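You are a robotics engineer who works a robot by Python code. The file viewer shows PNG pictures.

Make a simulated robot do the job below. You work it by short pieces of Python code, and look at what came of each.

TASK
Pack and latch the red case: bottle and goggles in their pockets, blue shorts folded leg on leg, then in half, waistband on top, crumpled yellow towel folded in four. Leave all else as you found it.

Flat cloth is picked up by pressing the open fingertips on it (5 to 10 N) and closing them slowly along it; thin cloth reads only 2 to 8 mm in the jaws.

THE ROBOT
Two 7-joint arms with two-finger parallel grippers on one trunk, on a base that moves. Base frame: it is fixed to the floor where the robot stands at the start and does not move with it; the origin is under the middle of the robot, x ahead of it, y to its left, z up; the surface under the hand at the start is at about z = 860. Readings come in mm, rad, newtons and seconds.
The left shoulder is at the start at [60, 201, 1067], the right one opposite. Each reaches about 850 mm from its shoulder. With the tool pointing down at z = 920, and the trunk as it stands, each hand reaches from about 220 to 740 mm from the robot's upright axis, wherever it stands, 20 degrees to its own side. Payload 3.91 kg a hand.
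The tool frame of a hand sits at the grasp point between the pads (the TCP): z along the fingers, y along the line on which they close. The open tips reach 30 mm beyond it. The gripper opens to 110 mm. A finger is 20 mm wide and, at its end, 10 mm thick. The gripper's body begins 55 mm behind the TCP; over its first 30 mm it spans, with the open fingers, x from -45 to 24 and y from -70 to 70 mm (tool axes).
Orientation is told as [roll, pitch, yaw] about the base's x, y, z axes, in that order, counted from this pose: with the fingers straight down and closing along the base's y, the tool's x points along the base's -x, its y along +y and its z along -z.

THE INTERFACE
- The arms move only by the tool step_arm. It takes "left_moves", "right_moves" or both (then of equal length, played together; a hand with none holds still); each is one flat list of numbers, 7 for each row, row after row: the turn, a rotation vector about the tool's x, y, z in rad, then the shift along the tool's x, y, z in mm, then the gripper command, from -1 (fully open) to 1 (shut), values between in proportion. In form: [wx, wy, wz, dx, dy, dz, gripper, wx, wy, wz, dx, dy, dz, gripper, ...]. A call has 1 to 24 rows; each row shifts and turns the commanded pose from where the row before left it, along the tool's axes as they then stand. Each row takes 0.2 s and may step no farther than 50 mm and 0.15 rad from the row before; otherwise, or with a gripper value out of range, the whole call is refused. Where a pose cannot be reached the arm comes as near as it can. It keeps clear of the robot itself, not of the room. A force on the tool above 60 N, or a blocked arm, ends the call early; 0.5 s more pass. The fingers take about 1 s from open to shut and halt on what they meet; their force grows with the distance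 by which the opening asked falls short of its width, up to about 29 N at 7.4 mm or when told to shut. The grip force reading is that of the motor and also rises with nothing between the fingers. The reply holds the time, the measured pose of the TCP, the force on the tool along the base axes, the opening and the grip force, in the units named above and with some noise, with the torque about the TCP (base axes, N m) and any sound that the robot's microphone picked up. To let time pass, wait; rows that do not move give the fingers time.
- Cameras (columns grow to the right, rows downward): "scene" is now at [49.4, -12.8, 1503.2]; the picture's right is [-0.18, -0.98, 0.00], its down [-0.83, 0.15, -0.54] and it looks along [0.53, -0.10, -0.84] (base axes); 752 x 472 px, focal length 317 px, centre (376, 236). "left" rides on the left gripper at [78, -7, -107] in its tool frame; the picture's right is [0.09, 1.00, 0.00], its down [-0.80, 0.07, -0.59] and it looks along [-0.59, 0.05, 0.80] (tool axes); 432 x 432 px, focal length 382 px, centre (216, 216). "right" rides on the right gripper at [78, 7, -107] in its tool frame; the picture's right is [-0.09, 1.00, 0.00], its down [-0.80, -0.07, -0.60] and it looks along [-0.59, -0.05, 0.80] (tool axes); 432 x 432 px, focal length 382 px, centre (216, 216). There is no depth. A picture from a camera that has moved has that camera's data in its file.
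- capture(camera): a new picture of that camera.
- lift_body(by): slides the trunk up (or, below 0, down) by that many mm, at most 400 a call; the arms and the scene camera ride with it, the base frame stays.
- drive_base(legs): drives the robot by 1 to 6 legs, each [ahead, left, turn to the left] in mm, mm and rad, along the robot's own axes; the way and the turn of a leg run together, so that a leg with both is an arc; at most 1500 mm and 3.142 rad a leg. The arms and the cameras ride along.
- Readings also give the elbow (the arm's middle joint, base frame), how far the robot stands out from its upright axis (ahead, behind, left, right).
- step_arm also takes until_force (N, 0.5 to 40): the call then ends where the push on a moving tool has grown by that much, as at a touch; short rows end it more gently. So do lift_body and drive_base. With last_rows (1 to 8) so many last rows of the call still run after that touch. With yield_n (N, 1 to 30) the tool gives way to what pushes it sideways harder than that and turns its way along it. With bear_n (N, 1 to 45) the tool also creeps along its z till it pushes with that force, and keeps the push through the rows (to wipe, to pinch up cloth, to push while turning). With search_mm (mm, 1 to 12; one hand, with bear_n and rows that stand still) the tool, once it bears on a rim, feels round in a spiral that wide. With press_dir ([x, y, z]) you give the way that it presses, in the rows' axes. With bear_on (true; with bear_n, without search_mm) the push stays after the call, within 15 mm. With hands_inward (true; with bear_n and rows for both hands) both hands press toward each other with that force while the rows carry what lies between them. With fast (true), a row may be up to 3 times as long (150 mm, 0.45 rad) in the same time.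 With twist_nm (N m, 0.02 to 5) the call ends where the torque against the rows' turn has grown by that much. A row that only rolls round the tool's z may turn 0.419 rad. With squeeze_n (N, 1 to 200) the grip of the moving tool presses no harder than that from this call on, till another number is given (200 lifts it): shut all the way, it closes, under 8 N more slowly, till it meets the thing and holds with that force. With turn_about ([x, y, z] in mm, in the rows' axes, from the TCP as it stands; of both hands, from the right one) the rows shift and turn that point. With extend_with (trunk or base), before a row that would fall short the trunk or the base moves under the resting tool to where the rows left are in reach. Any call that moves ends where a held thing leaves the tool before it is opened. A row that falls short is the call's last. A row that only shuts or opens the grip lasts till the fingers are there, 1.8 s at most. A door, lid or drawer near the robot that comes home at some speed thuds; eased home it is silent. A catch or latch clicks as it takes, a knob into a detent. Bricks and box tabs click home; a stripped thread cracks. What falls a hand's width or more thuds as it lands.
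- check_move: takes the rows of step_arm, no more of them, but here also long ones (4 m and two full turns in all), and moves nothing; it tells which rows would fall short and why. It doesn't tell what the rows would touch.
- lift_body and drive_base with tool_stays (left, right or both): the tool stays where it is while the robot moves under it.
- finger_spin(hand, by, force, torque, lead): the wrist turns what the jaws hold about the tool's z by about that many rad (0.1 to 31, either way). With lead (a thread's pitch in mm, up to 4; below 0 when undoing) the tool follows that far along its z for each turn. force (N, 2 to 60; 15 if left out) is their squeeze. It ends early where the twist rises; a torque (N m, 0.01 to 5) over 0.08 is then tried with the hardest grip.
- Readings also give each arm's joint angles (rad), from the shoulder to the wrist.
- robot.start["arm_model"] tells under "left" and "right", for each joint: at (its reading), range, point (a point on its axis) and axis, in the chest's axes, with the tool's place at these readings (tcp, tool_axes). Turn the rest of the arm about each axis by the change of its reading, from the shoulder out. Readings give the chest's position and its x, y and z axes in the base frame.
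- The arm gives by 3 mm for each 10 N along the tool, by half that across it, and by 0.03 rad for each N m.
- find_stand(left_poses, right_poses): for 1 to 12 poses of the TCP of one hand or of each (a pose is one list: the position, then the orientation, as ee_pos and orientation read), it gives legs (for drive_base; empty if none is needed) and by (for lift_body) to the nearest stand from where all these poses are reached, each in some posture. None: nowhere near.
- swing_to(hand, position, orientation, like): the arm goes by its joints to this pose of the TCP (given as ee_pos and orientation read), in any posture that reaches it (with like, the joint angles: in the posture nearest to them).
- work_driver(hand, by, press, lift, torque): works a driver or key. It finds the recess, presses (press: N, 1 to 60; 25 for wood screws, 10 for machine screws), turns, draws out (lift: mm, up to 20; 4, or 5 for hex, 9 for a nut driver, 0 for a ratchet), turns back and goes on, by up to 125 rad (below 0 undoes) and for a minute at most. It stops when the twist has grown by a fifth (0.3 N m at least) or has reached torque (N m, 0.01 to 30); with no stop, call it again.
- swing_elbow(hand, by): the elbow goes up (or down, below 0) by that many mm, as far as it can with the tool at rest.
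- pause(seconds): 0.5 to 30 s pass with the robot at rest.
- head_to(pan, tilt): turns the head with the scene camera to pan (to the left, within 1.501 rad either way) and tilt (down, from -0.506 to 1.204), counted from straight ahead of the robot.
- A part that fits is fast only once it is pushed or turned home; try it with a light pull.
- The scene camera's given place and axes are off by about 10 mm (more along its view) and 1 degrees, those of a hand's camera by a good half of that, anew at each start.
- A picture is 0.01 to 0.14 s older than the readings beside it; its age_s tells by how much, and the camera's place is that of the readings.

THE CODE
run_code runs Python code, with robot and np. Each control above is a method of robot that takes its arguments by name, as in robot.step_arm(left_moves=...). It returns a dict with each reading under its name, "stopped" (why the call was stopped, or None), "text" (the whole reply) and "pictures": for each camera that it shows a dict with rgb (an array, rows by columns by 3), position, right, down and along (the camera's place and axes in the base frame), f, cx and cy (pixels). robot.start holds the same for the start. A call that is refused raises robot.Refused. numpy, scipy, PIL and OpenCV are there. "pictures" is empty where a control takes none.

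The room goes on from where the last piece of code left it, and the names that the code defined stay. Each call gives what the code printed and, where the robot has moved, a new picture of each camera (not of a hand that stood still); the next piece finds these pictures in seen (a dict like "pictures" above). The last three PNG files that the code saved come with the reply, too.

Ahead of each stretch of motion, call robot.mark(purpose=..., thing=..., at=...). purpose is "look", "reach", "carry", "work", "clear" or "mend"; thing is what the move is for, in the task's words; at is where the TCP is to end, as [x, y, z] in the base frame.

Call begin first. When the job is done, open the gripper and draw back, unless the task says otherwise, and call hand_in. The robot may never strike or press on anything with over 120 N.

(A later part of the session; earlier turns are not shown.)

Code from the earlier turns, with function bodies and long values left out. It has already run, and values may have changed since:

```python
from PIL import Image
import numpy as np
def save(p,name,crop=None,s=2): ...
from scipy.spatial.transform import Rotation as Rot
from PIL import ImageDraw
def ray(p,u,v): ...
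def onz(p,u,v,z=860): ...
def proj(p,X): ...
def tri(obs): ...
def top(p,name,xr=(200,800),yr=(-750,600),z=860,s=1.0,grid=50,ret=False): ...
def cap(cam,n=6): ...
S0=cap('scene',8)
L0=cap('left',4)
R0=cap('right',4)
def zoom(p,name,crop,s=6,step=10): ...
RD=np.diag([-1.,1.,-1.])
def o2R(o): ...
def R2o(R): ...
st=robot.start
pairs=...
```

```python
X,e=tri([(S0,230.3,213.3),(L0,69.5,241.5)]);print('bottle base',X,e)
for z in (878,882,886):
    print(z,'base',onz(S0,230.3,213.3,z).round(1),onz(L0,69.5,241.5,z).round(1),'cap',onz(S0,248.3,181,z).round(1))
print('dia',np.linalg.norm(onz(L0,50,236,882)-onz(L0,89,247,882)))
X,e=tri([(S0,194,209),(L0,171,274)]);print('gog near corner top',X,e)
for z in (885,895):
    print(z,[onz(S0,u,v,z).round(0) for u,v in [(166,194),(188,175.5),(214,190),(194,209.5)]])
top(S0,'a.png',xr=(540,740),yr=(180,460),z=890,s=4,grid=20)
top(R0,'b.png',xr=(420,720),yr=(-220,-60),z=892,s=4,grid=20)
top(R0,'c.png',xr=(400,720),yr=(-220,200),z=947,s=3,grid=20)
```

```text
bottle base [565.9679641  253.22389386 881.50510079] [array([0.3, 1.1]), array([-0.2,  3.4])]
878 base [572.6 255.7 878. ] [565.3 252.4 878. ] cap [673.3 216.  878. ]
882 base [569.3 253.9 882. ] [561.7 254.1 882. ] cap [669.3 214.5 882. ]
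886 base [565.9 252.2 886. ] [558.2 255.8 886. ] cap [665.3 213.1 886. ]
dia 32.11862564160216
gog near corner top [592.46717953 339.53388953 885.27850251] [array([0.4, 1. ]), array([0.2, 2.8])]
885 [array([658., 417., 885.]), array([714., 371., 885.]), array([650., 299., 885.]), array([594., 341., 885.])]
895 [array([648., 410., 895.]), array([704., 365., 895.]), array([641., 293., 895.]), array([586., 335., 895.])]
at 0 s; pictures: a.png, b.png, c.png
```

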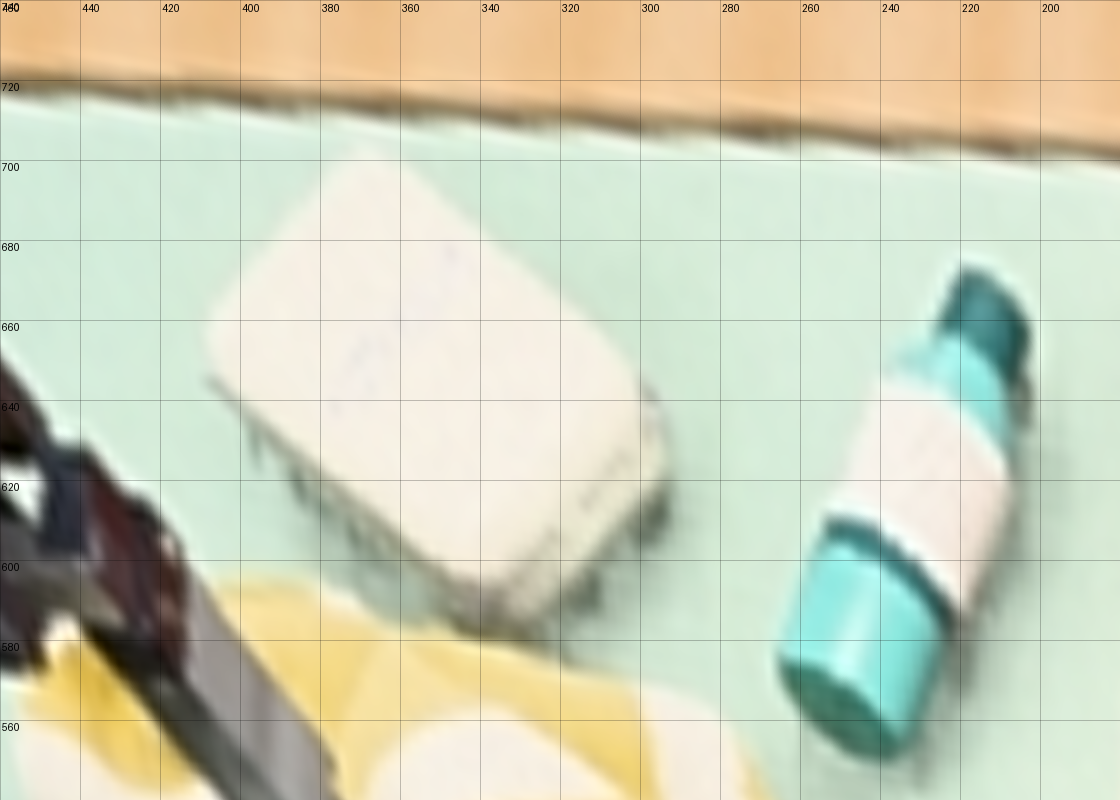

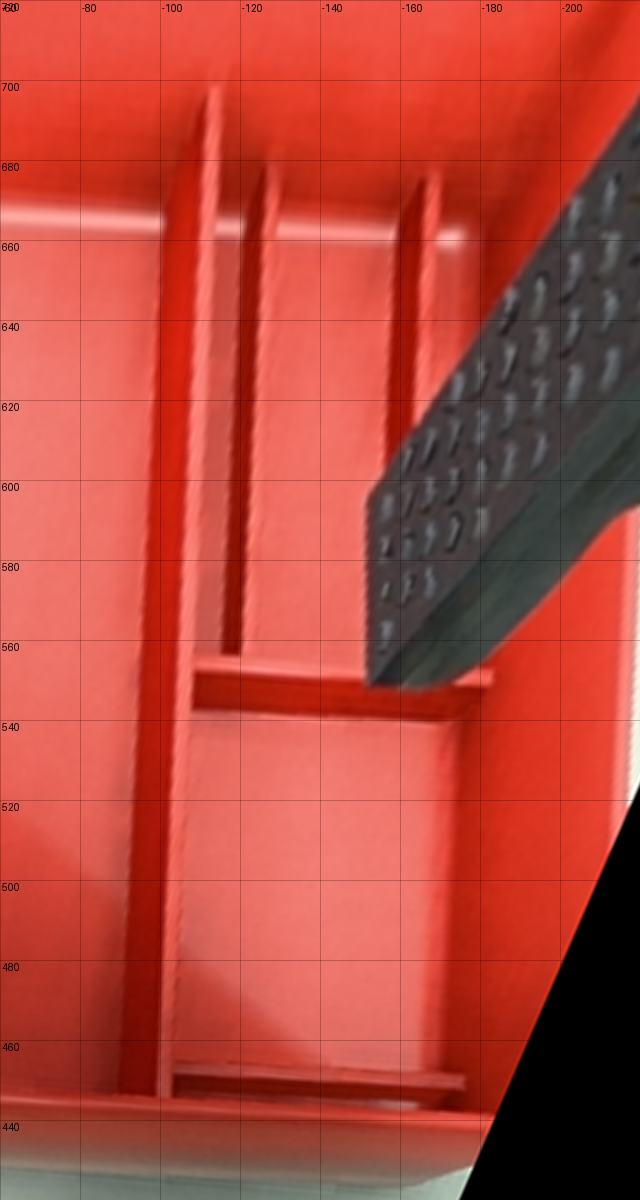

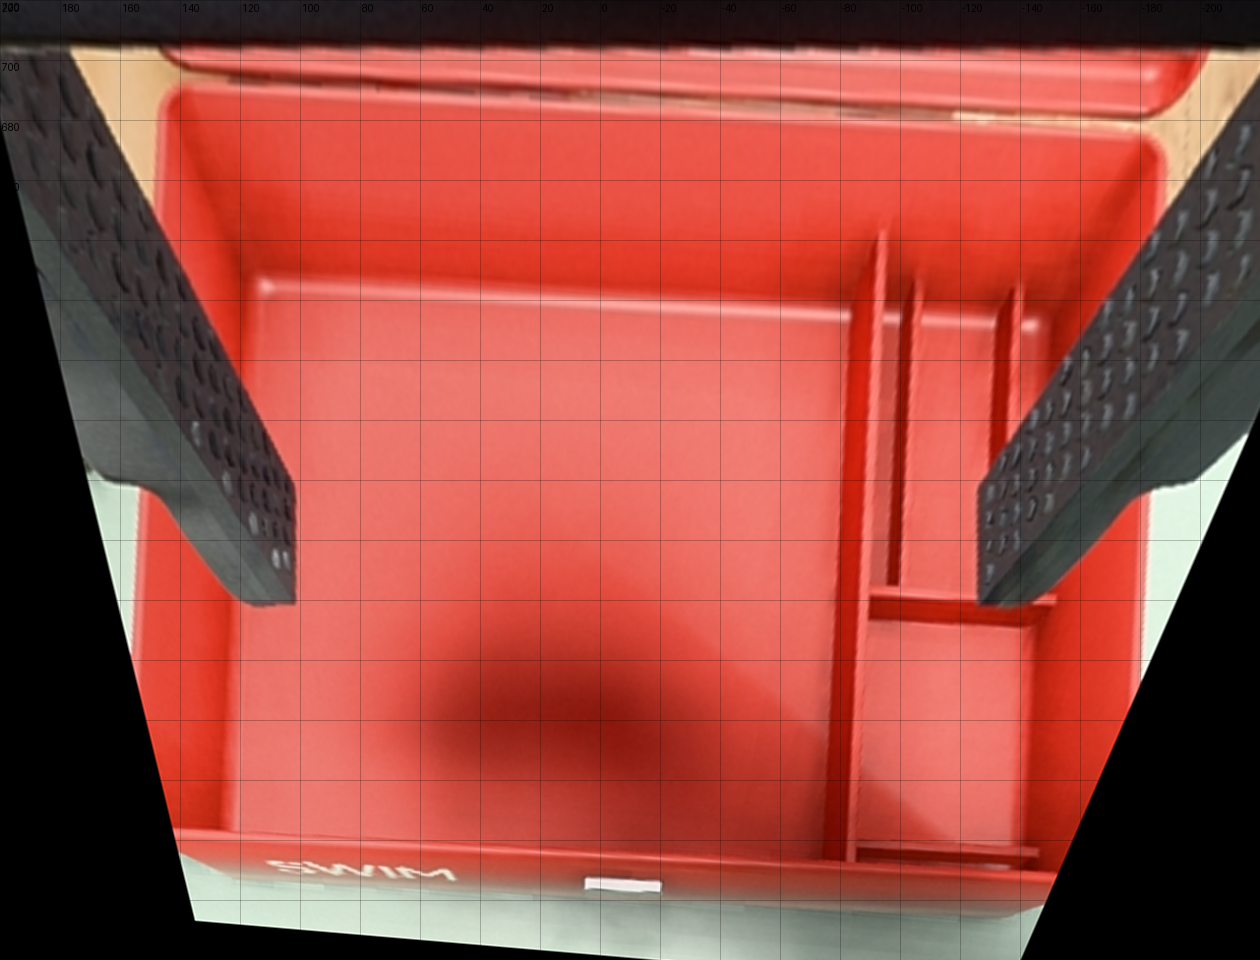

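```python
last=dict(robot.start)
GW={'left':110.,'right':110.}
def upd(r,show=True):
    global last
    for k,v in r.items():
        if k!='pictures': last[k]=v
    if show:
        print('t',r.get('clock'),'stopped:',r.get('stopped'))
        for h in ('left','right'):
            if h+'_ee_pos' in r: print(' ',h,r[h+'_ee_pos'],r[h+'_orientation'],'F',r[h+'_wrist_force'],'w',r[h+'_grip_width'],'gf',r[h+'_grasp_force'])
        known=('left_','right_','clock','trunk','robot x','stands','chest','head')
        ex=[l for l in r.get('text','').split('\n') if not l.startswith(known)]
        if ex: print('  >>',' | '.join(ex))
    return r
def cur(h): return np.array(list(last[h+'_ee_pos'])+list(last[h+'_orientation'])+[GW[h]],float)
def W(p=None,o=None,w=None,yaw=None):
    v=np.full(7,np.nan)
    if p is not None: v[:3]=p
    if yaw is not None: o=(0,0,yaw)
    if o is not None: v[3:6]=o
    if w is not None: v[6]=w
    return v
def dense(pts,blend):
    # rounded polyline in the joint space of all coordinates
    pts=[np.array(p,float) for p in pts]
    def L(a,b):
        d=(b-a).reshape(-1,7);return max(max(np.linalg.norm(x[:3]),np.linalg.norm(x[3:6])*300) for x in d)
    out=[pts[0]]
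    prev=pts[0]
    for i in range(1,len(pts)):
        if i<len(pts)-1 and blend>0:
            l0=L(pts[i-1],pts[i]);l1=L(pts[i],pts[i+1])
            f0=min(.5 if i>1 else .8,blend/max(l0,1e-6));f1=min(.5 if i<len(pts)-2 else .8,blend/max(l1,1e-6))
            a=pts[i]+(pts[i-1]-pts[i])*f0;b=pts[i]+(pts[i+1]-pts[i])*f1
            for t in np.linspace(0,1,21)[1:]: out.append(prev+(a-prev)*t)
            for t in np.linspace(0,1,21)[1:]: out.append((1-t)**2*a+2*t*(1-t)*pts[i]+t*t*b)
            prev=b
        else:
            for t in np.linspace(0,1,21)[1:]: out.append(prev+(pts[i]-prev)*t)
            prev=pts[i]
    return np.array(out)
def plan(left=None,right=None,v=40,wv=0.13,blend=40,ease=True,n=None):
    hands=[h for h,x in (('left',left),('right',right)) if x is not None]
    wp={'left':left,'right':right}
    m=max(len(wp[h]) for h in hands)
    pts=[np.concatenate([cur(h) for h in hands])]
    for i in range(m):
        q=np.concatenate([wp[h][i] if i<len(wp[h]) else np.full(7,np.nan) for h in hands])
        pts.append(np.where(np.isnan(q),pts[-1],q))
    D=dense(pts,blend)
    dd=np.diff(D,axis=0).reshape(len(D)-1,-1,7)
    ds=np.maximum(np.linalg.norm(dd[...,:3],axis=2)/v,np.linalg.norm(dd[...,3:6],axis=2)/wv)
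    ds=np.maximum(ds,np.abs(dd[...,6])/30).max(1)+1e-9
    s=np.r_[0,np.cumsum(ds)]
    if n is None: n=max(1,int(np.ceil(s[-1]+(1.4 if ease else 0))))
    wgt=np.ones(n)
    if ease and n>=3: wgt[0]=.5;wgt[-1]=.35
    if ease and n>=6: wgt[-2]=.75
    t=np.r_[0,np.cumsum(wgt)]/wgt.sum()*s[-1]
    Q=np.stack([np.interp(t,s,D[:,j]) for j in range(D.shape[1])],1)
    return {h:Q[:,7*i:7*i+7] for i,h in enumerate(hands)}
def rows(Q):
    out=[]
    for a,b in zip(Q[:-1],Q[1:]):
        Ra,Rb=o2R(a[3:6]),o2R(b[3:6])
        out.append(list(Rot.from_matrix(Ra.T@Rb).as_rotvec())+list(Ra.T@(b[:3]-a[:3]))+[float(np.clip(1-b[6]/55,-1,1))])
    return np.array(out)
def chk(pl):
    n=len(next(iter(pl.values())))
    idx=np.unique(np.linspace(0,n-1,min(n,25)).round().astype(int))
    r=robot.check_move(**{h+'_moves':[float(x) for x in rows(Q[idx]).ravel()] for h,Q in pl.items()})
    print('rows',n-1,r['text'])
def run(pl,show=True,**kw):
    Rw={h:rows(Q) for h,Q in pl.items()}
    n=len(next(iter(Rw.values())))
    k=int(np.ceil(n/24));b=np.linspace(0,n,k+1).round().astype(int)
    for i,j in zip(b[:-1],b[1:]):
        r=robot.step_arm(**{h+'_moves':[float(x) for x in R_[i:j].ravel()] for h,R_ in Rw.items()},**kw)
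        for h in pl: GW[h]=float(pl[h][j,6])
        upd(r,show and (j==n or r['stopped'] is not None))
        if r['stopped']: break
    return r
def go(left=None,right=None,v=40,wv=.13,blend=40,ease=True,n=None,show=True,**kw):
    return run(plan(left,right,v,wv,blend,ease,n),show,**kw)
def grip(left=None,right=None,n=1,show=True,**kw):
    a={}
    for h,w in (('left',left),('right',right)):
        if w is not None:
            ws=np.linspace(GW[h],w,n+1)[1:]
            a[h+'_moves']=[float(x) for ww in ws for x in [0,0,0,0,0,0,np.clip(1-ww/55,-1,1)]];GW[h]=float(w)
    return upd(robot.step_arm(**a,**kw),show)
CY=-0.052
chk(plan(left=[W((611,236,990),yaw=-.376,w=65),W((611,236,902)),W((611,236,1020)),W((615,-148,1020),yaw=CY),W((615,-148,908))],right=[W((420,-380,1100),yaw=-.05)]))
chk(plan(left=[W((650,352,990),yaw=-.74),W((650,352,905)),W((620,300,1020)),W((501,-142,1020),yaw=CY-1.571),W((501,-142,915))],right=[W((420,-380,1100),yaw=-.05)]))
```

```text
rows 27 left hand would fall short: row 21, 22, 23, 24 (row 21: joint 4 at its end (1 is at the shoulder); short by 42.0 mm and 0.017 rad; no clear posture reaches the last pose from here; it does with the base 200.0 mm ahead and 0.0 to the left; with extend_with the robot looks for a place from which the rows are in reach)
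rows 29 every row is in reach
at 0 s; pictures: scene
```

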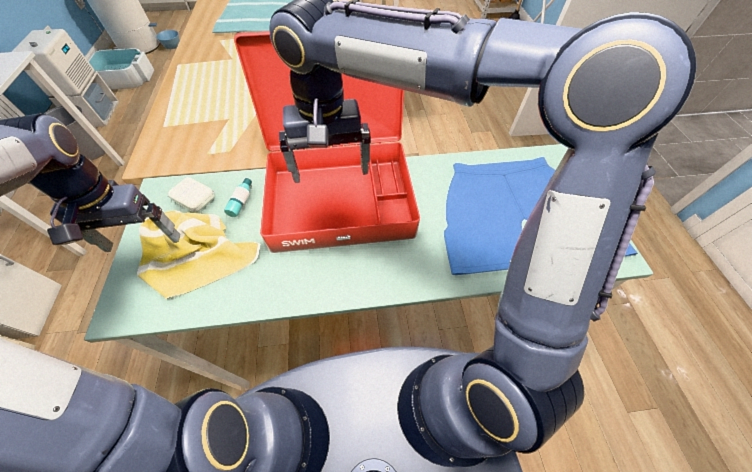

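```python
def tip2tcp(tip,o): return np.array(tip,float)-30*o2R(o)[:,2]
ob=(0,-.3,-.376);oc=(0,-.3,CY)
g=tip2tcp((611,236,873),ob);c=tip2tcp((612,-148,882),oc)
print(g,c)
chk(plan(left=[W(g+[-25,10,80],ob,w=65),W(g),W(g+[-10,0,115]),W(c+[-15,0,105],oc),W(c)],right=[W((420,-380,1100),yaw=-.05)]))
```

```text
[602.75373721 239.25547589 901.66009467] [ 603.1463774  -147.53919621  910.66009467]
rows 27 every row is in reach
at 0 s; pictures: scene
```

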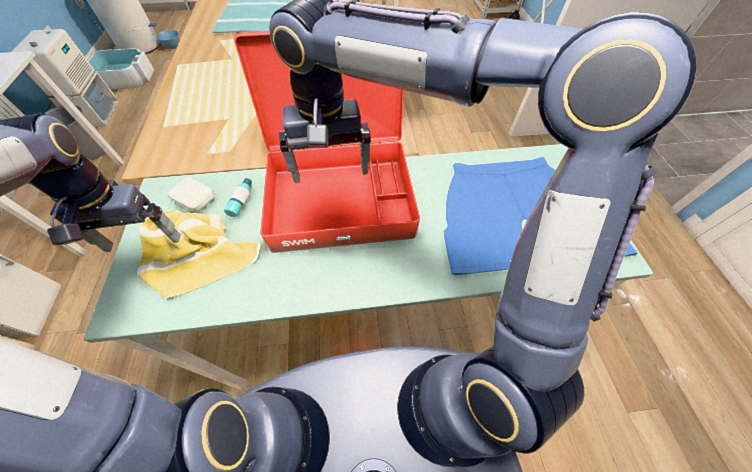

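```python
pre=g+np.array([-23,9,78])
robot.mark(purpose='reach',thing='bottle',at=[float(x) for x in pre])
go(left=[W(pre,ob,w=64)],right=[W((380,-440,1120),yaw=CY)],v=42)
S1=cap('scene',6);L1=cap('left',4);R1=cap('right',4)
zoom(L1,'a.png',(0,0,432,432),2.5,20)
zoom(S1,'b.png',(220,0,440,270),5)
top(R1,'c.png',xr=(250,720),yr=(-740,-180),z=863,s=2)
```

```text
t 3.9 stopped: None
  left [578.8, 247.9, 980.8] [0.0, -0.302, -0.377] F [-0.1, 0.0, -0.1] w 62.8 gf 0.1
  right [379.0, -440.8, 1119.3] [0.0, 0.002, -0.05] F [0.2, -0.3, -0.4] w 110.0 gf 0.0
  >> left joints allow a turn about the tool's z of: [3.142, -4.189] | right joints allow a turn about the tool's z of: [3.316, -2.618]
at 4 s; pictures: scene, right, left, a.png, b.png, c.png
```

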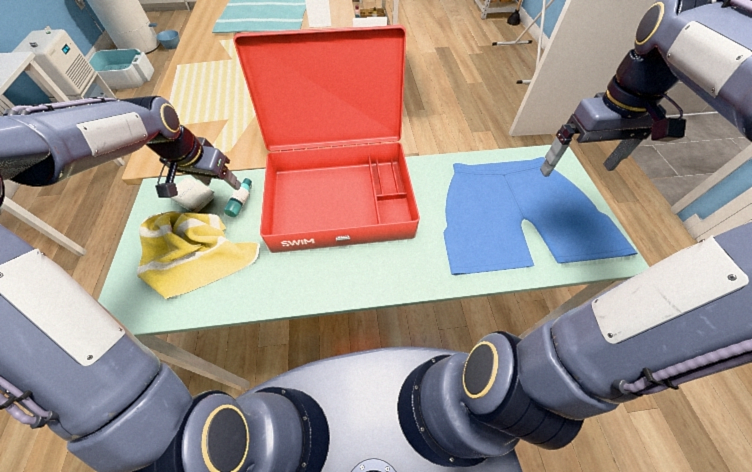

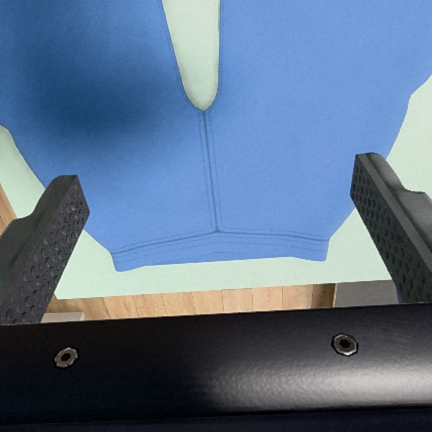

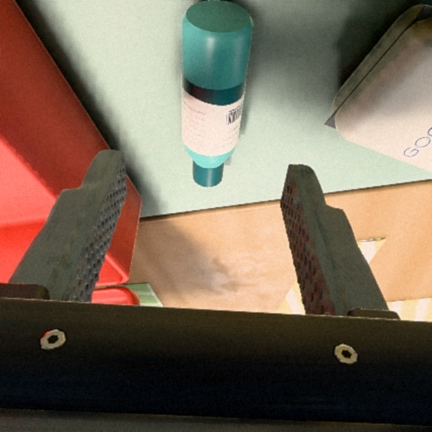

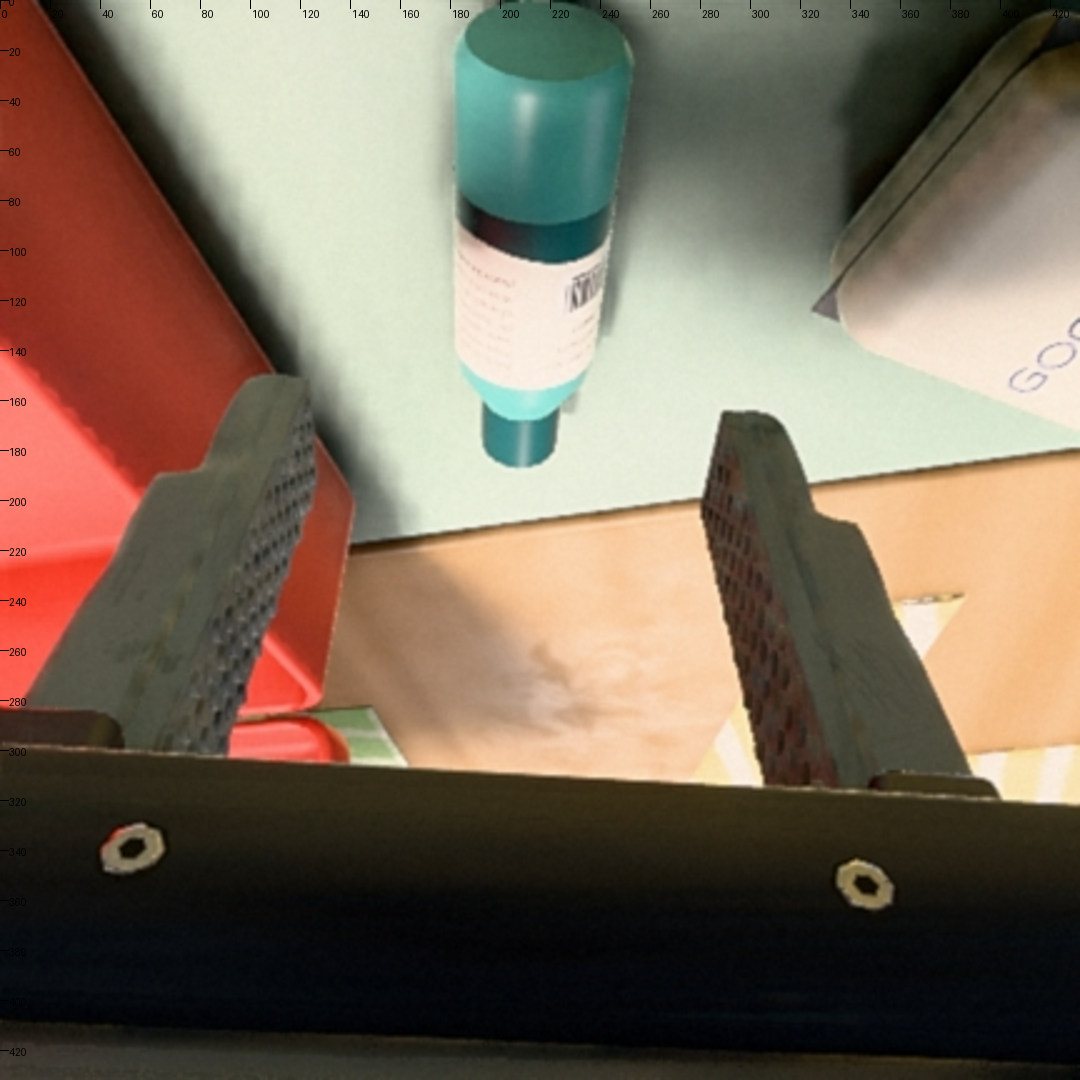

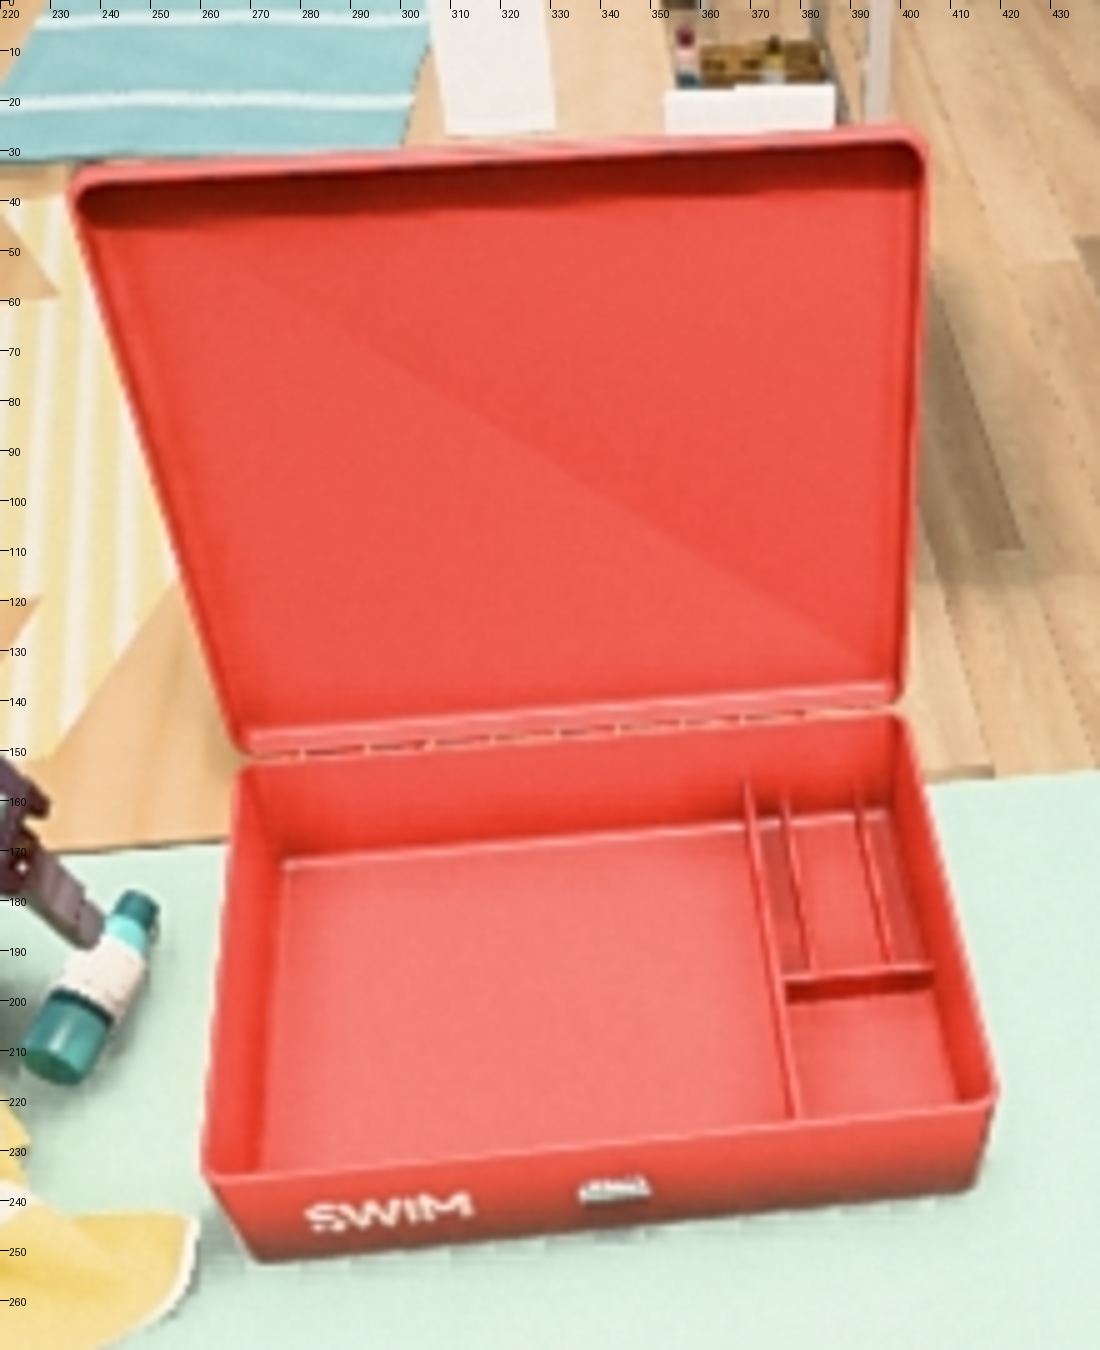

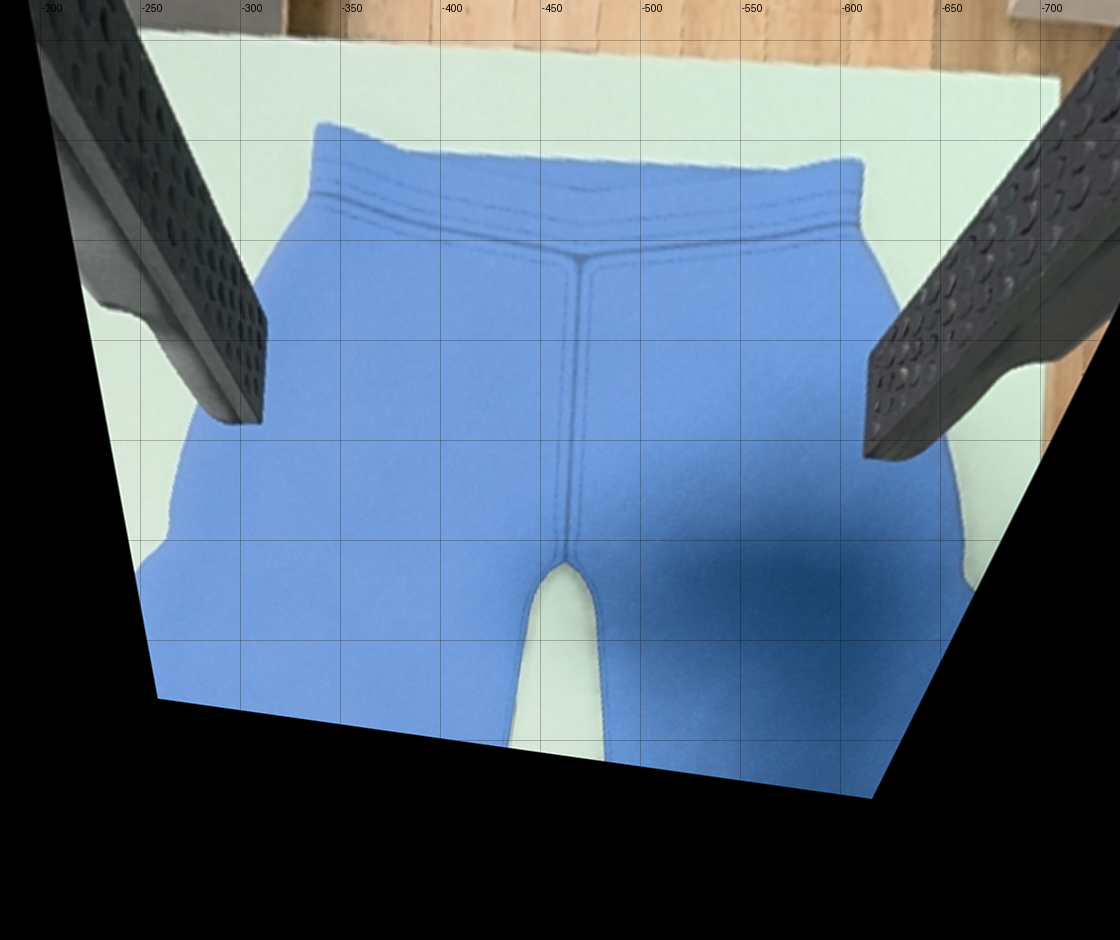

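```python
zoom(S1,'a.png',(430,140,650,290),6)
zoom(R1,'b.png',(0,80,432,310),3.2,20)
zoom(L1,'c.png',(60,130,340,310),4.5,20)
```

```text
at 4 s; pictures: a.png, b.png, c.png
```

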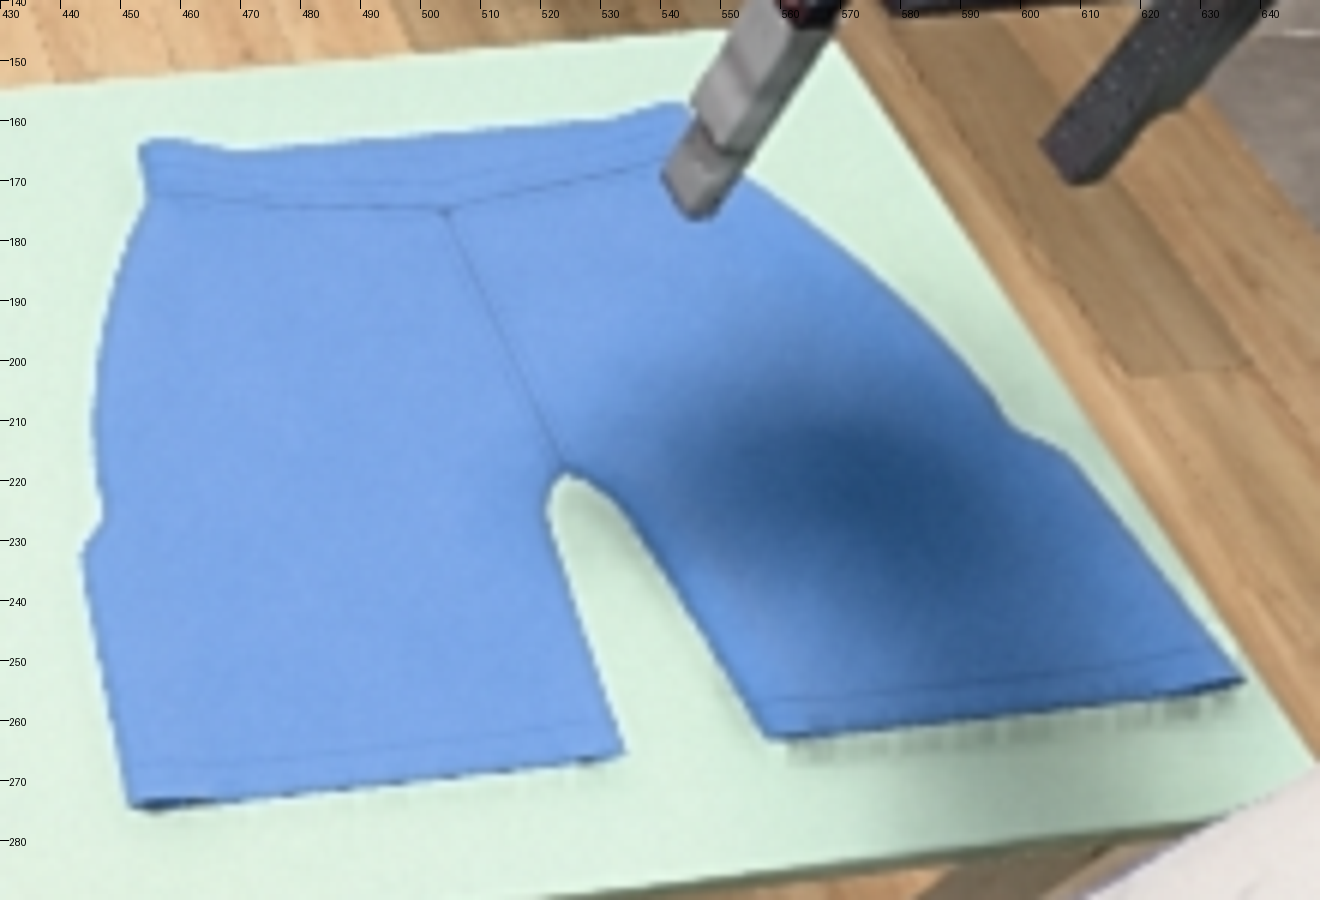

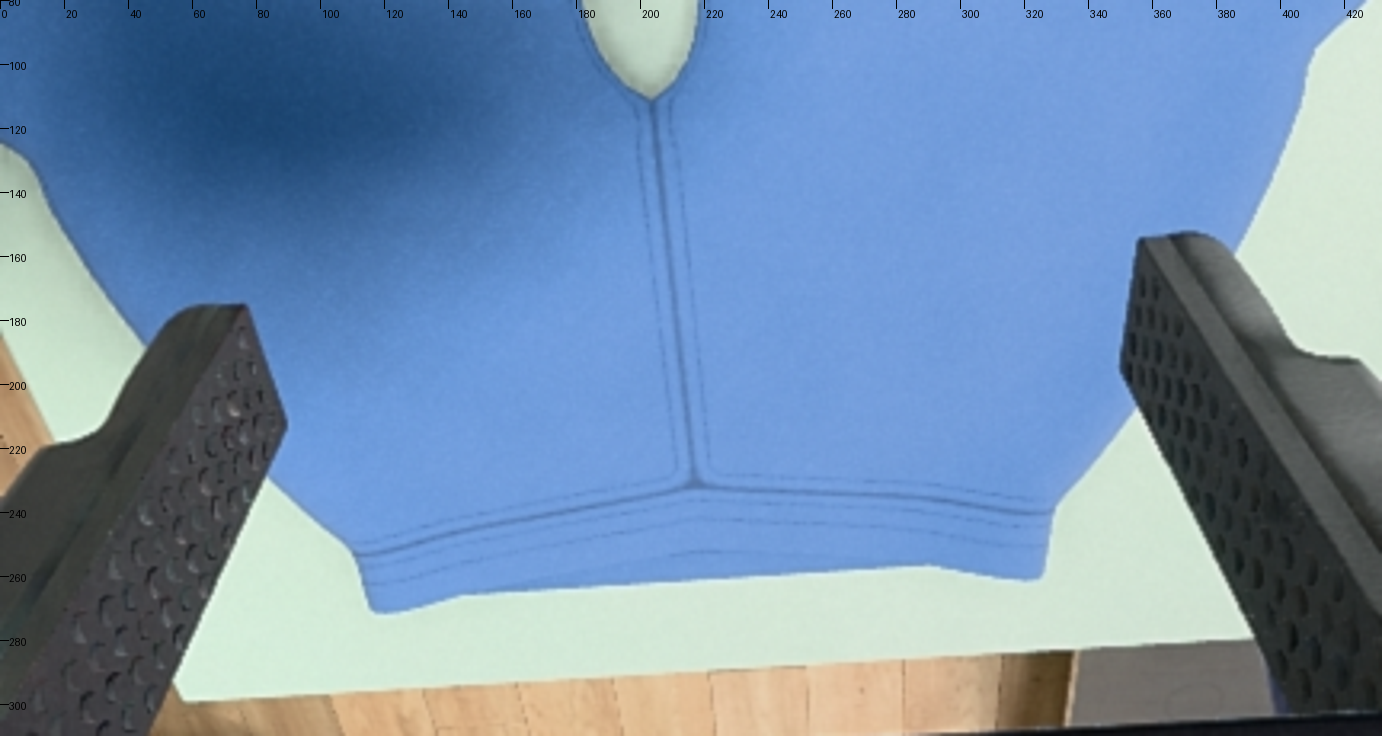

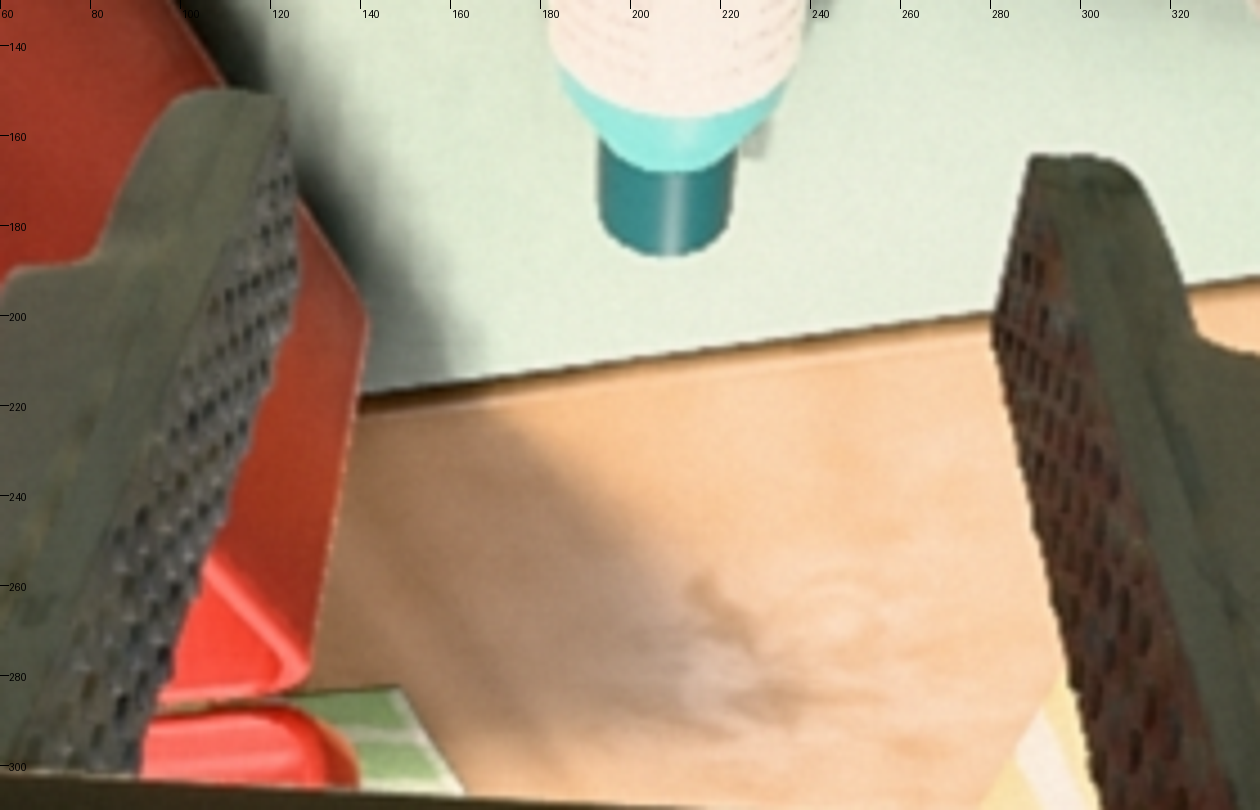

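```python
from scipy.optimize import least_squares
for p in (S0,S1): p['cam']='scene'
for p in (L0,L1): p['cam']='left'
for p in (R0,R1): p['cam']='right'
def tag(p,st):
    p['tool']={h:(np.array(st[h+'_ee_pos'],float),o2R(st[h+'_orientation']),st[h+'_grip_width']) for h in ('left','right')}
for p in (S0,L0,R0): tag(p,robot.start)
for p in (S1,L1,R1): tag(p,last)
CAL={c:np.zeros(6) for c in ('scene','left','right')}
def fix(p,cal=None):
    cal=cal or CAL
    c=cal[p['cam']];raw=p.get('raw',p)
    A=np.stack([raw['right'],raw['down'],raw['along']],1)
    B=A@Rot.from_rotvec(c[:3]).as_matrix()
    q=dict(p);q['raw']={k:raw[k] for k in ('right','down','along','position')}
    q['right'],q['down'],q['along']=B.T;q['position']=raw['position']+A@c[3:];return q
OBS={
 'railL':[(S0,377.3,159.5),(R0,129,268)],
 'div':[(S1,369.3,156),(R0,144,279)],
 'crossR':[(S0,406.8,193.2),(R0,47,178.5)],
 'crossbotR':[(S0,406.5,198.3),(R0,53,168.3)],
 'floorL':[(S0,277,172.5),(R0,351.5,252.5)],
 'floorR':[(S0,397,162.8),(R0,86,259)],
 'rimL':[(S0,268.5,153.5),(R0,376,296),(L1,126,280)],
 'catch':[(S0,343.3,237.5),(R0,208,40)],
 'bbase':[(S0,230.3,213.3),(L0,69.5,241.5),(L1,217.5,16.5)],
 'crotch':[(S1,524.3,218.3),(R1,203.7,111.2)],
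 'T':[(S1,504.2,175),(R1,217,231.5)],
 'wbL':[(S1,453.3,163.7),(R1,325.5,260)],
 'wbR':[(S0,543.7,157.3),(R1,116,270.5)],
 'notchL':[(S1,447.2,226.5),(R1,410.5,96)],
}
# points fixed to a hand: (picture, hand, sx, sy, u, v) pad corners
FO=[(L0,'left',1,-1,61.5,148),(L0,'left',-1,-1,68.5,188),(L0,'left',1,1,349,169),(L0,'left',-1,1,335,207),
    (L1,'left',1,-1,123.7,151.5),(L1,'left',-1,-1,126,191),(L1,'left',1,1,288.7,164.7),(L1,'left',-1,1,280.2,203),
    (R0,'right',1,-1,76.5,175),(R0,'right',-1,-1,90,212),(R0,'right',1,1,356,154),(R0,'right',-1,1,350,195),
    (S1,'right',1,-1,610,170.5),(S1,'right',-1,-1,603.3,164.5),(S1,'right',1,1,548.5,175.5),
    (S0,'right',1,-1,362.5,174.5),(S0,'right',1,1,299.8,182)]
SC=[(L0,'left',-1,53,339.5),(L0,'left',1,346,354),(R0,'right',-1,66,357),(R0,'right',1,344.5,344)]
ZP={}
def solve():
    global CAL,PT
    keys=list(OBS)
    x0=np.r_[np.zeros(18),9,27,0,24,30,-50,np.concatenate([tri(OBS[k])[0] for k in keys])]
    def res(x):
        cal={c:x[6*i:6*i+6] for i,c in enumerate(('scene','left','right'))}
        r=[cal['scene'][:3]/.012,cal['scene'][3:]/7,cal['left'][:3]/.008,cal['left'][3:]/3.5,cal['right'][:3]/.008,cal['right'][3:]/3.5,[(x[18]-9.5)/1,(x[19]-28)/2,x[20]/.7,(x[21]-24)/10,(x[22]-30)/10,(x[23]+55)/10]]
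        F={}
        def f(p):
            if id(p) not in F: F[id(p)]=fix(p,cal)
            return F[id(p)]
        for i,k in enumerate(keys):
            X=x[24+3*i:27+3*i]
            for p,u,v in OBS[k]: r.append((proj(f(p),X)-[u,v])/(.5 if p['cam']=='scene' else 1.))
            if k in ZP: r.append([(X[2]-ZP[k][0])/ZP[k][1]])
        for p,h,sx,sy,u,v in FO:
            t,R,w=p['tool'][h];r.append((proj(f(p),t+R@[sx*x[18],sy*(w/2+x[20]),x[19]])-[u,v])/1.2)
        for p,h,sy,u,v in SC:
            t,R,w=p['tool'][h];r.append((proj(f(p),t+R@[x[21],sy*x[22],x[23]])-[u,v])/1.5)
        return np.concatenate(r)
    s=least_squares(res,x0,loss='soft_l1',x_scale='jac')
    x=s.x;CAL={c:x[6*i:6*i+6] for i,c in enumerate(('scene','left','right'))}
    PT={k:x[24+3*i:27+3*i] for i,k in enumerate(keys)}
    np.set_printoptions(suppress=True,precision=3,linewidth=160)
    print('cost',s.cost,CAL,x[18:24])
    for k in keys: print(k,PT[k].round(1),[tuple((proj(fix(p),PT[k])-[u,v]).round(1).tolist()) for p,u,v in OBS[k]])
    print([tuple((proj(fix(p),p['tool'][h][0]+p['tool'][h][1]@[sx*x[18],sy*(p['tool'][h][2]/2+x[20]),x[19]])-[u,v]).round(1).tolist()) for p,h,sx,sy,u,v in FO])
solve()
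```

```text
cost 11.11197608276928 {'scene': array([ 0.002,  0.004, -0.008, -1.647,  8.138, -5.286]), 'left': array([-0.001, -0.003,  0.002,  3.87 , -2.817,  0.975]), 'right': array([ 0.005, -0.001, -0.004,  1.188, -3.802, -2.234])} [  9.197  27.222   0.535  22.876  24.821 -66.126]
railL [ 688.3 -133.1  874.1] [(-0.0, 0.2), (-0.1, 0.3)]
div [ 692.6 -112.4  888.8] [(0.0, -0.5), (0.1, -0.7)]
crossR [ 547.3 -184.6  884.7] [(0.1, -0.3), (0.2, -0.4)]
crossbotR [ 546.8 -185.5  864.4] [(0.1, -0.2), (0.2, -0.2)]
floorL [694.3 145.1 863.6] [(0.2, 0.3), (0.3, 0.6)]
floorR [ 678.3 -188.2  863.1] [(0.0, -0.0), (0.0, -0.1)]
rimL [692.4 150.1 935.9] [(-0.5, -0.0), (-0.6, -0.0), (-0.1, -0.0)]
catch [426.6  -8.4 906.2] [(-0.2, 0.0), (-0.3, 0.0)]
bbase [562.  255.5 877.2] [(0.1, -0.0), (-0.3, 0.1), (0.2, -0.1)]
crotch [ 431.5 -460.7  866.6] [(0.2, 0.4), (0.3, 0.5)]
T [ 579.8 -468.1  867.1] [(-0.0, -0.0), (-0.0, -0.1)]
wbL [ 637.7 -339.7  873.8] [(0.0, 0.1), (0.0, 0.2)]
wbR [ 627.3 -607.5  866.1] [(0.0, 0.0), (0.0, 0.0)]
notchL [ 443.  -264.2  865. ] [(-0.1, -0.3), (-0.1, -0.4)]
[(0.1, -1.1), (0.2, -0.2), (-0.8, -0.5), (0.7, -0.4), (0.0, 0.6), (0.3, 1.4), (-0.2, 0.0), (-0.4, 0.4), (-0.1, 0.4), (-0.7, 0.3), (0.1, 0.2), (0.4, -1.1), (-1.5, 0.4), (-0.0, -0.9), (1.1, 0.7), (-0.0, 0.1), (-0.0, 0.6)]
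at 4 s; pictures: none, as the robot has not moved
```

```python
_cap=cap
def cap(cam,n=5):
    ims=[];p=None
    for i in range(n):
        r=robot.capture(camera=cam);p=r['pictures'][cam];ims.append(np.asarray(p['rgb']).astype(float))
    p=dict(p);p['rgb']=np.mean(ims,0).round().astype(np.uint8);p['cam']=cam;tag(p,last);return fix(p)
S0,S1,L0,L1,R0,R1=[fix(p) for p in (S0,S1,L0,L1,R0,R1)]
print('base',onz(L1,217.5,16.5,877),'cap',onz(L1,208,176,877),onz(S1,248.3,181.5,877))
print('edges',onz(L1,182,100,877),onz(L1,243,100,877))
for z in (872,875,878):
    print(z,'rails',[onz(R0,u,v,z).round(1) for u,v in [(129,268),(109,180),(96,269),(85,230)]],[onz(S1,u,v,z).round(1) for u,v in [(377.5,160),(382.8,194),(392.3,160.5),(398.8,192.5)]])
top(L1,'a.png',xr=(540,720),yr=(140,400),z=877,s=4,grid=20)
top(R0,'b.png',xr=(420,720),yr=(-220,-60),z=885,s=4,grid=20)
top(S1,'c.png',xr=(420,720),yr=(-220,-60),z=875,s=4,grid=20)
```

```text
base [562.14  255.398 877.   ] cap [665.616 217.279 877.   ] [661.839 215.982 877.   ]
edges [601.187 222.645 877.   ] [610.601 255.792 877.   ]
872 rails [array([ 689.9, -133.8,  872. ]), array([ 561.8, -127.1,  872. ]), array([ 688.3, -175.7,  872. ]), array([ 625.9, -171.7,  872. ])] [array([ 689. , -134.8,  872. ]), array([ 564.5, -126.5,  872. ]), array([ 680.2, -175.4,  872. ]), array([ 562.6, -168.5,  872. ])]
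875 rails [array([ 687.1, -132.6,  875. ]), array([ 560.1, -126. ,  875. ]), array([ 685.6, -174.1,  875. ]), array([ 623.6, -170.2,  875. ])] [array([ 685.9, -134.3,  875. ]), array([ 562.1, -126. ,  875. ]), array([ 677.1, -174.6,  875. ]), array([ 560.1, -167.8,  875. ])]
878 rails [array([ 684.3, -131.4,  878. ]), array([ 558.4, -124.9,  878. ]), array([ 682.8, -172.6,  878. ]), array([ 621.4, -168.7,  878. ])] [array([ 682.8, -133.7,  878. ]), array([ 559.6, -125.4,  878. ]), array([ 674.1, -173.9,  878. ]), array([ 557.6, -167. ,  878. ])]
at 4 s; pictures: a.png, b.png, c.png
```

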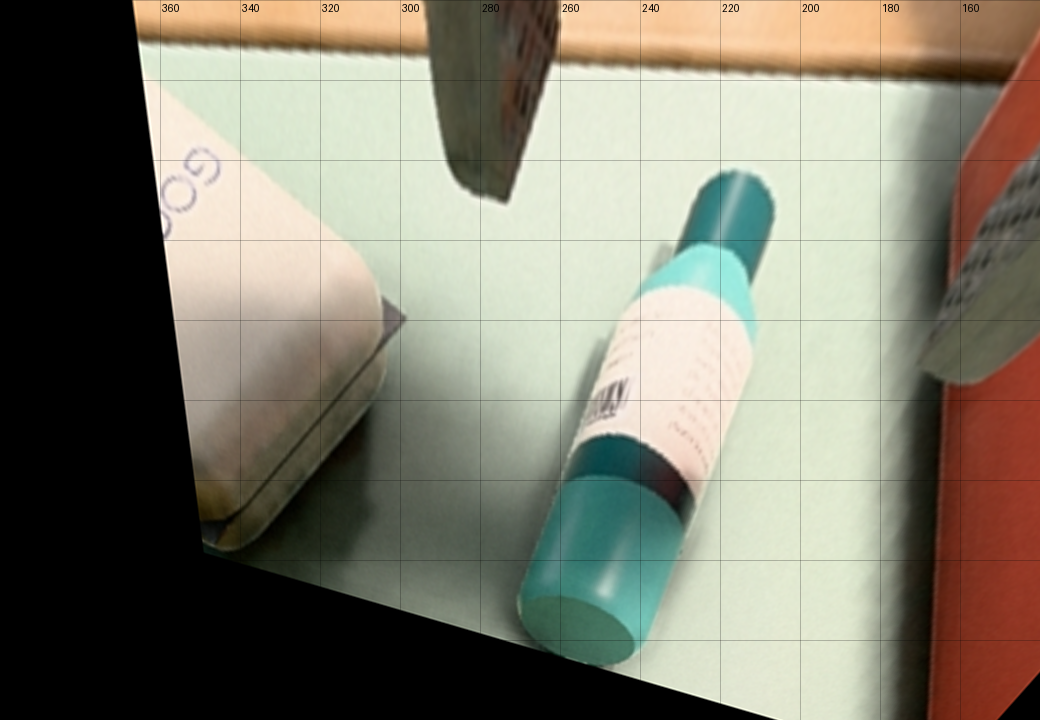

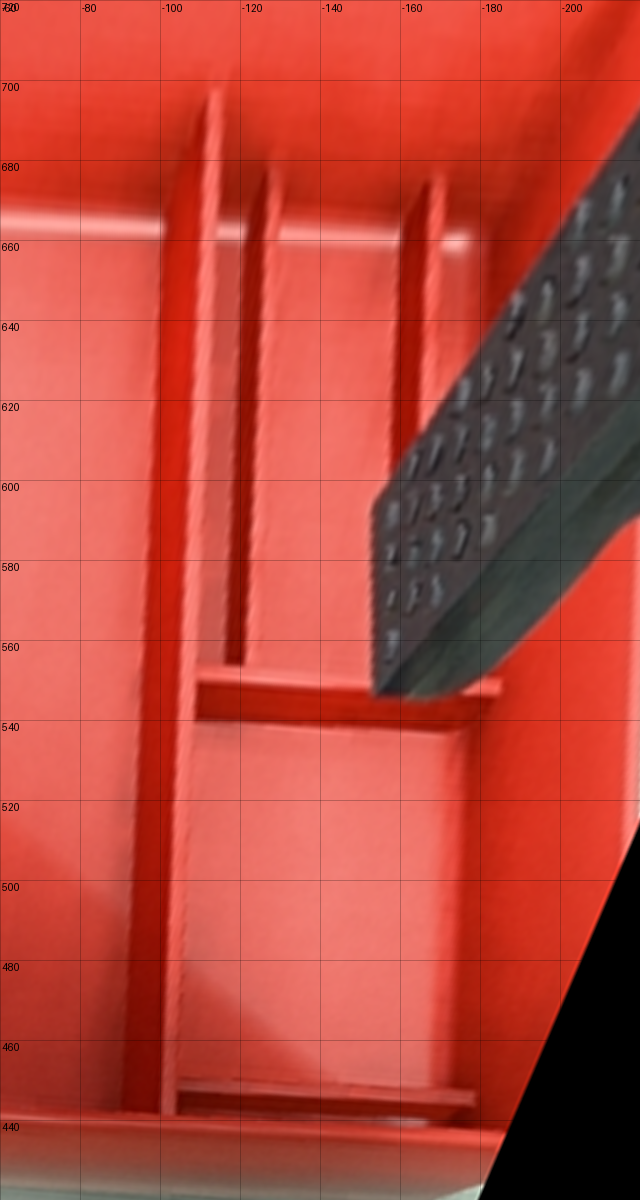

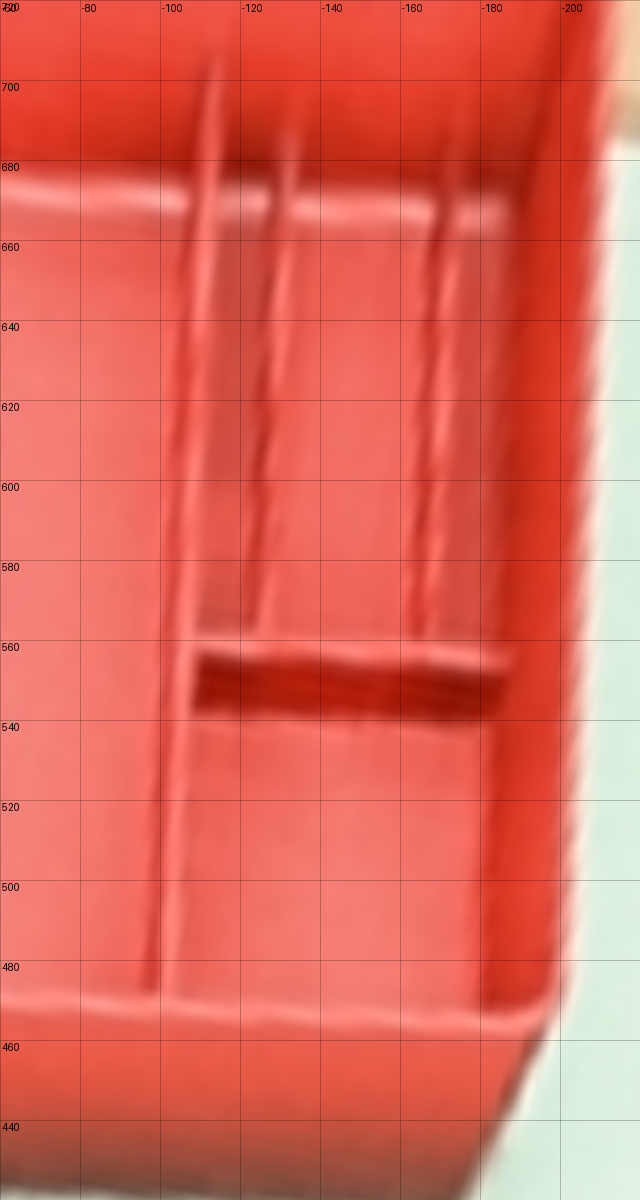

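```python
ob=(0,-.3,-.356)
g=tip2tcp((606,239.2,871),ob)
robot.mark(purpose='reach',thing='bottle',at=[float(x) for x in g])
go(left=[W(g,ob,w=56)],v=26)
grip(left=0,squeeze_n=15)
```

```text
t 5.3 stopped: None
  left [597.1, 242.3, 899.3] [0.0, -0.297, -0.36] F [0.2, 0.2, 0.1] w 55.8 gf 0.0
  right [378.9, -440.9, 1119.3] [0.0, 0.002, -0.05] F [0.2, -0.3, -0.5] w 110.0 gf 0.0
  >> left joints allow a turn about the tool's z of: [3.142, -4.189]
t 6.6 stopped: None
  left [597.8, 241.9, 900.1] [0.002, -0.3, -0.36] F [0.1, -0.1, 1.4] w 34.4 gf 10.5
  right [378.9, -441.0, 1119.3] [0.0, 0.002, -0.05] F [0.2, -0.4, -0.4] w 110.0 gf 0.0
  >> left joints allow a turn about the tool's z of: [3.142, -4.189]
at 7 s; pictures: scene, left
```

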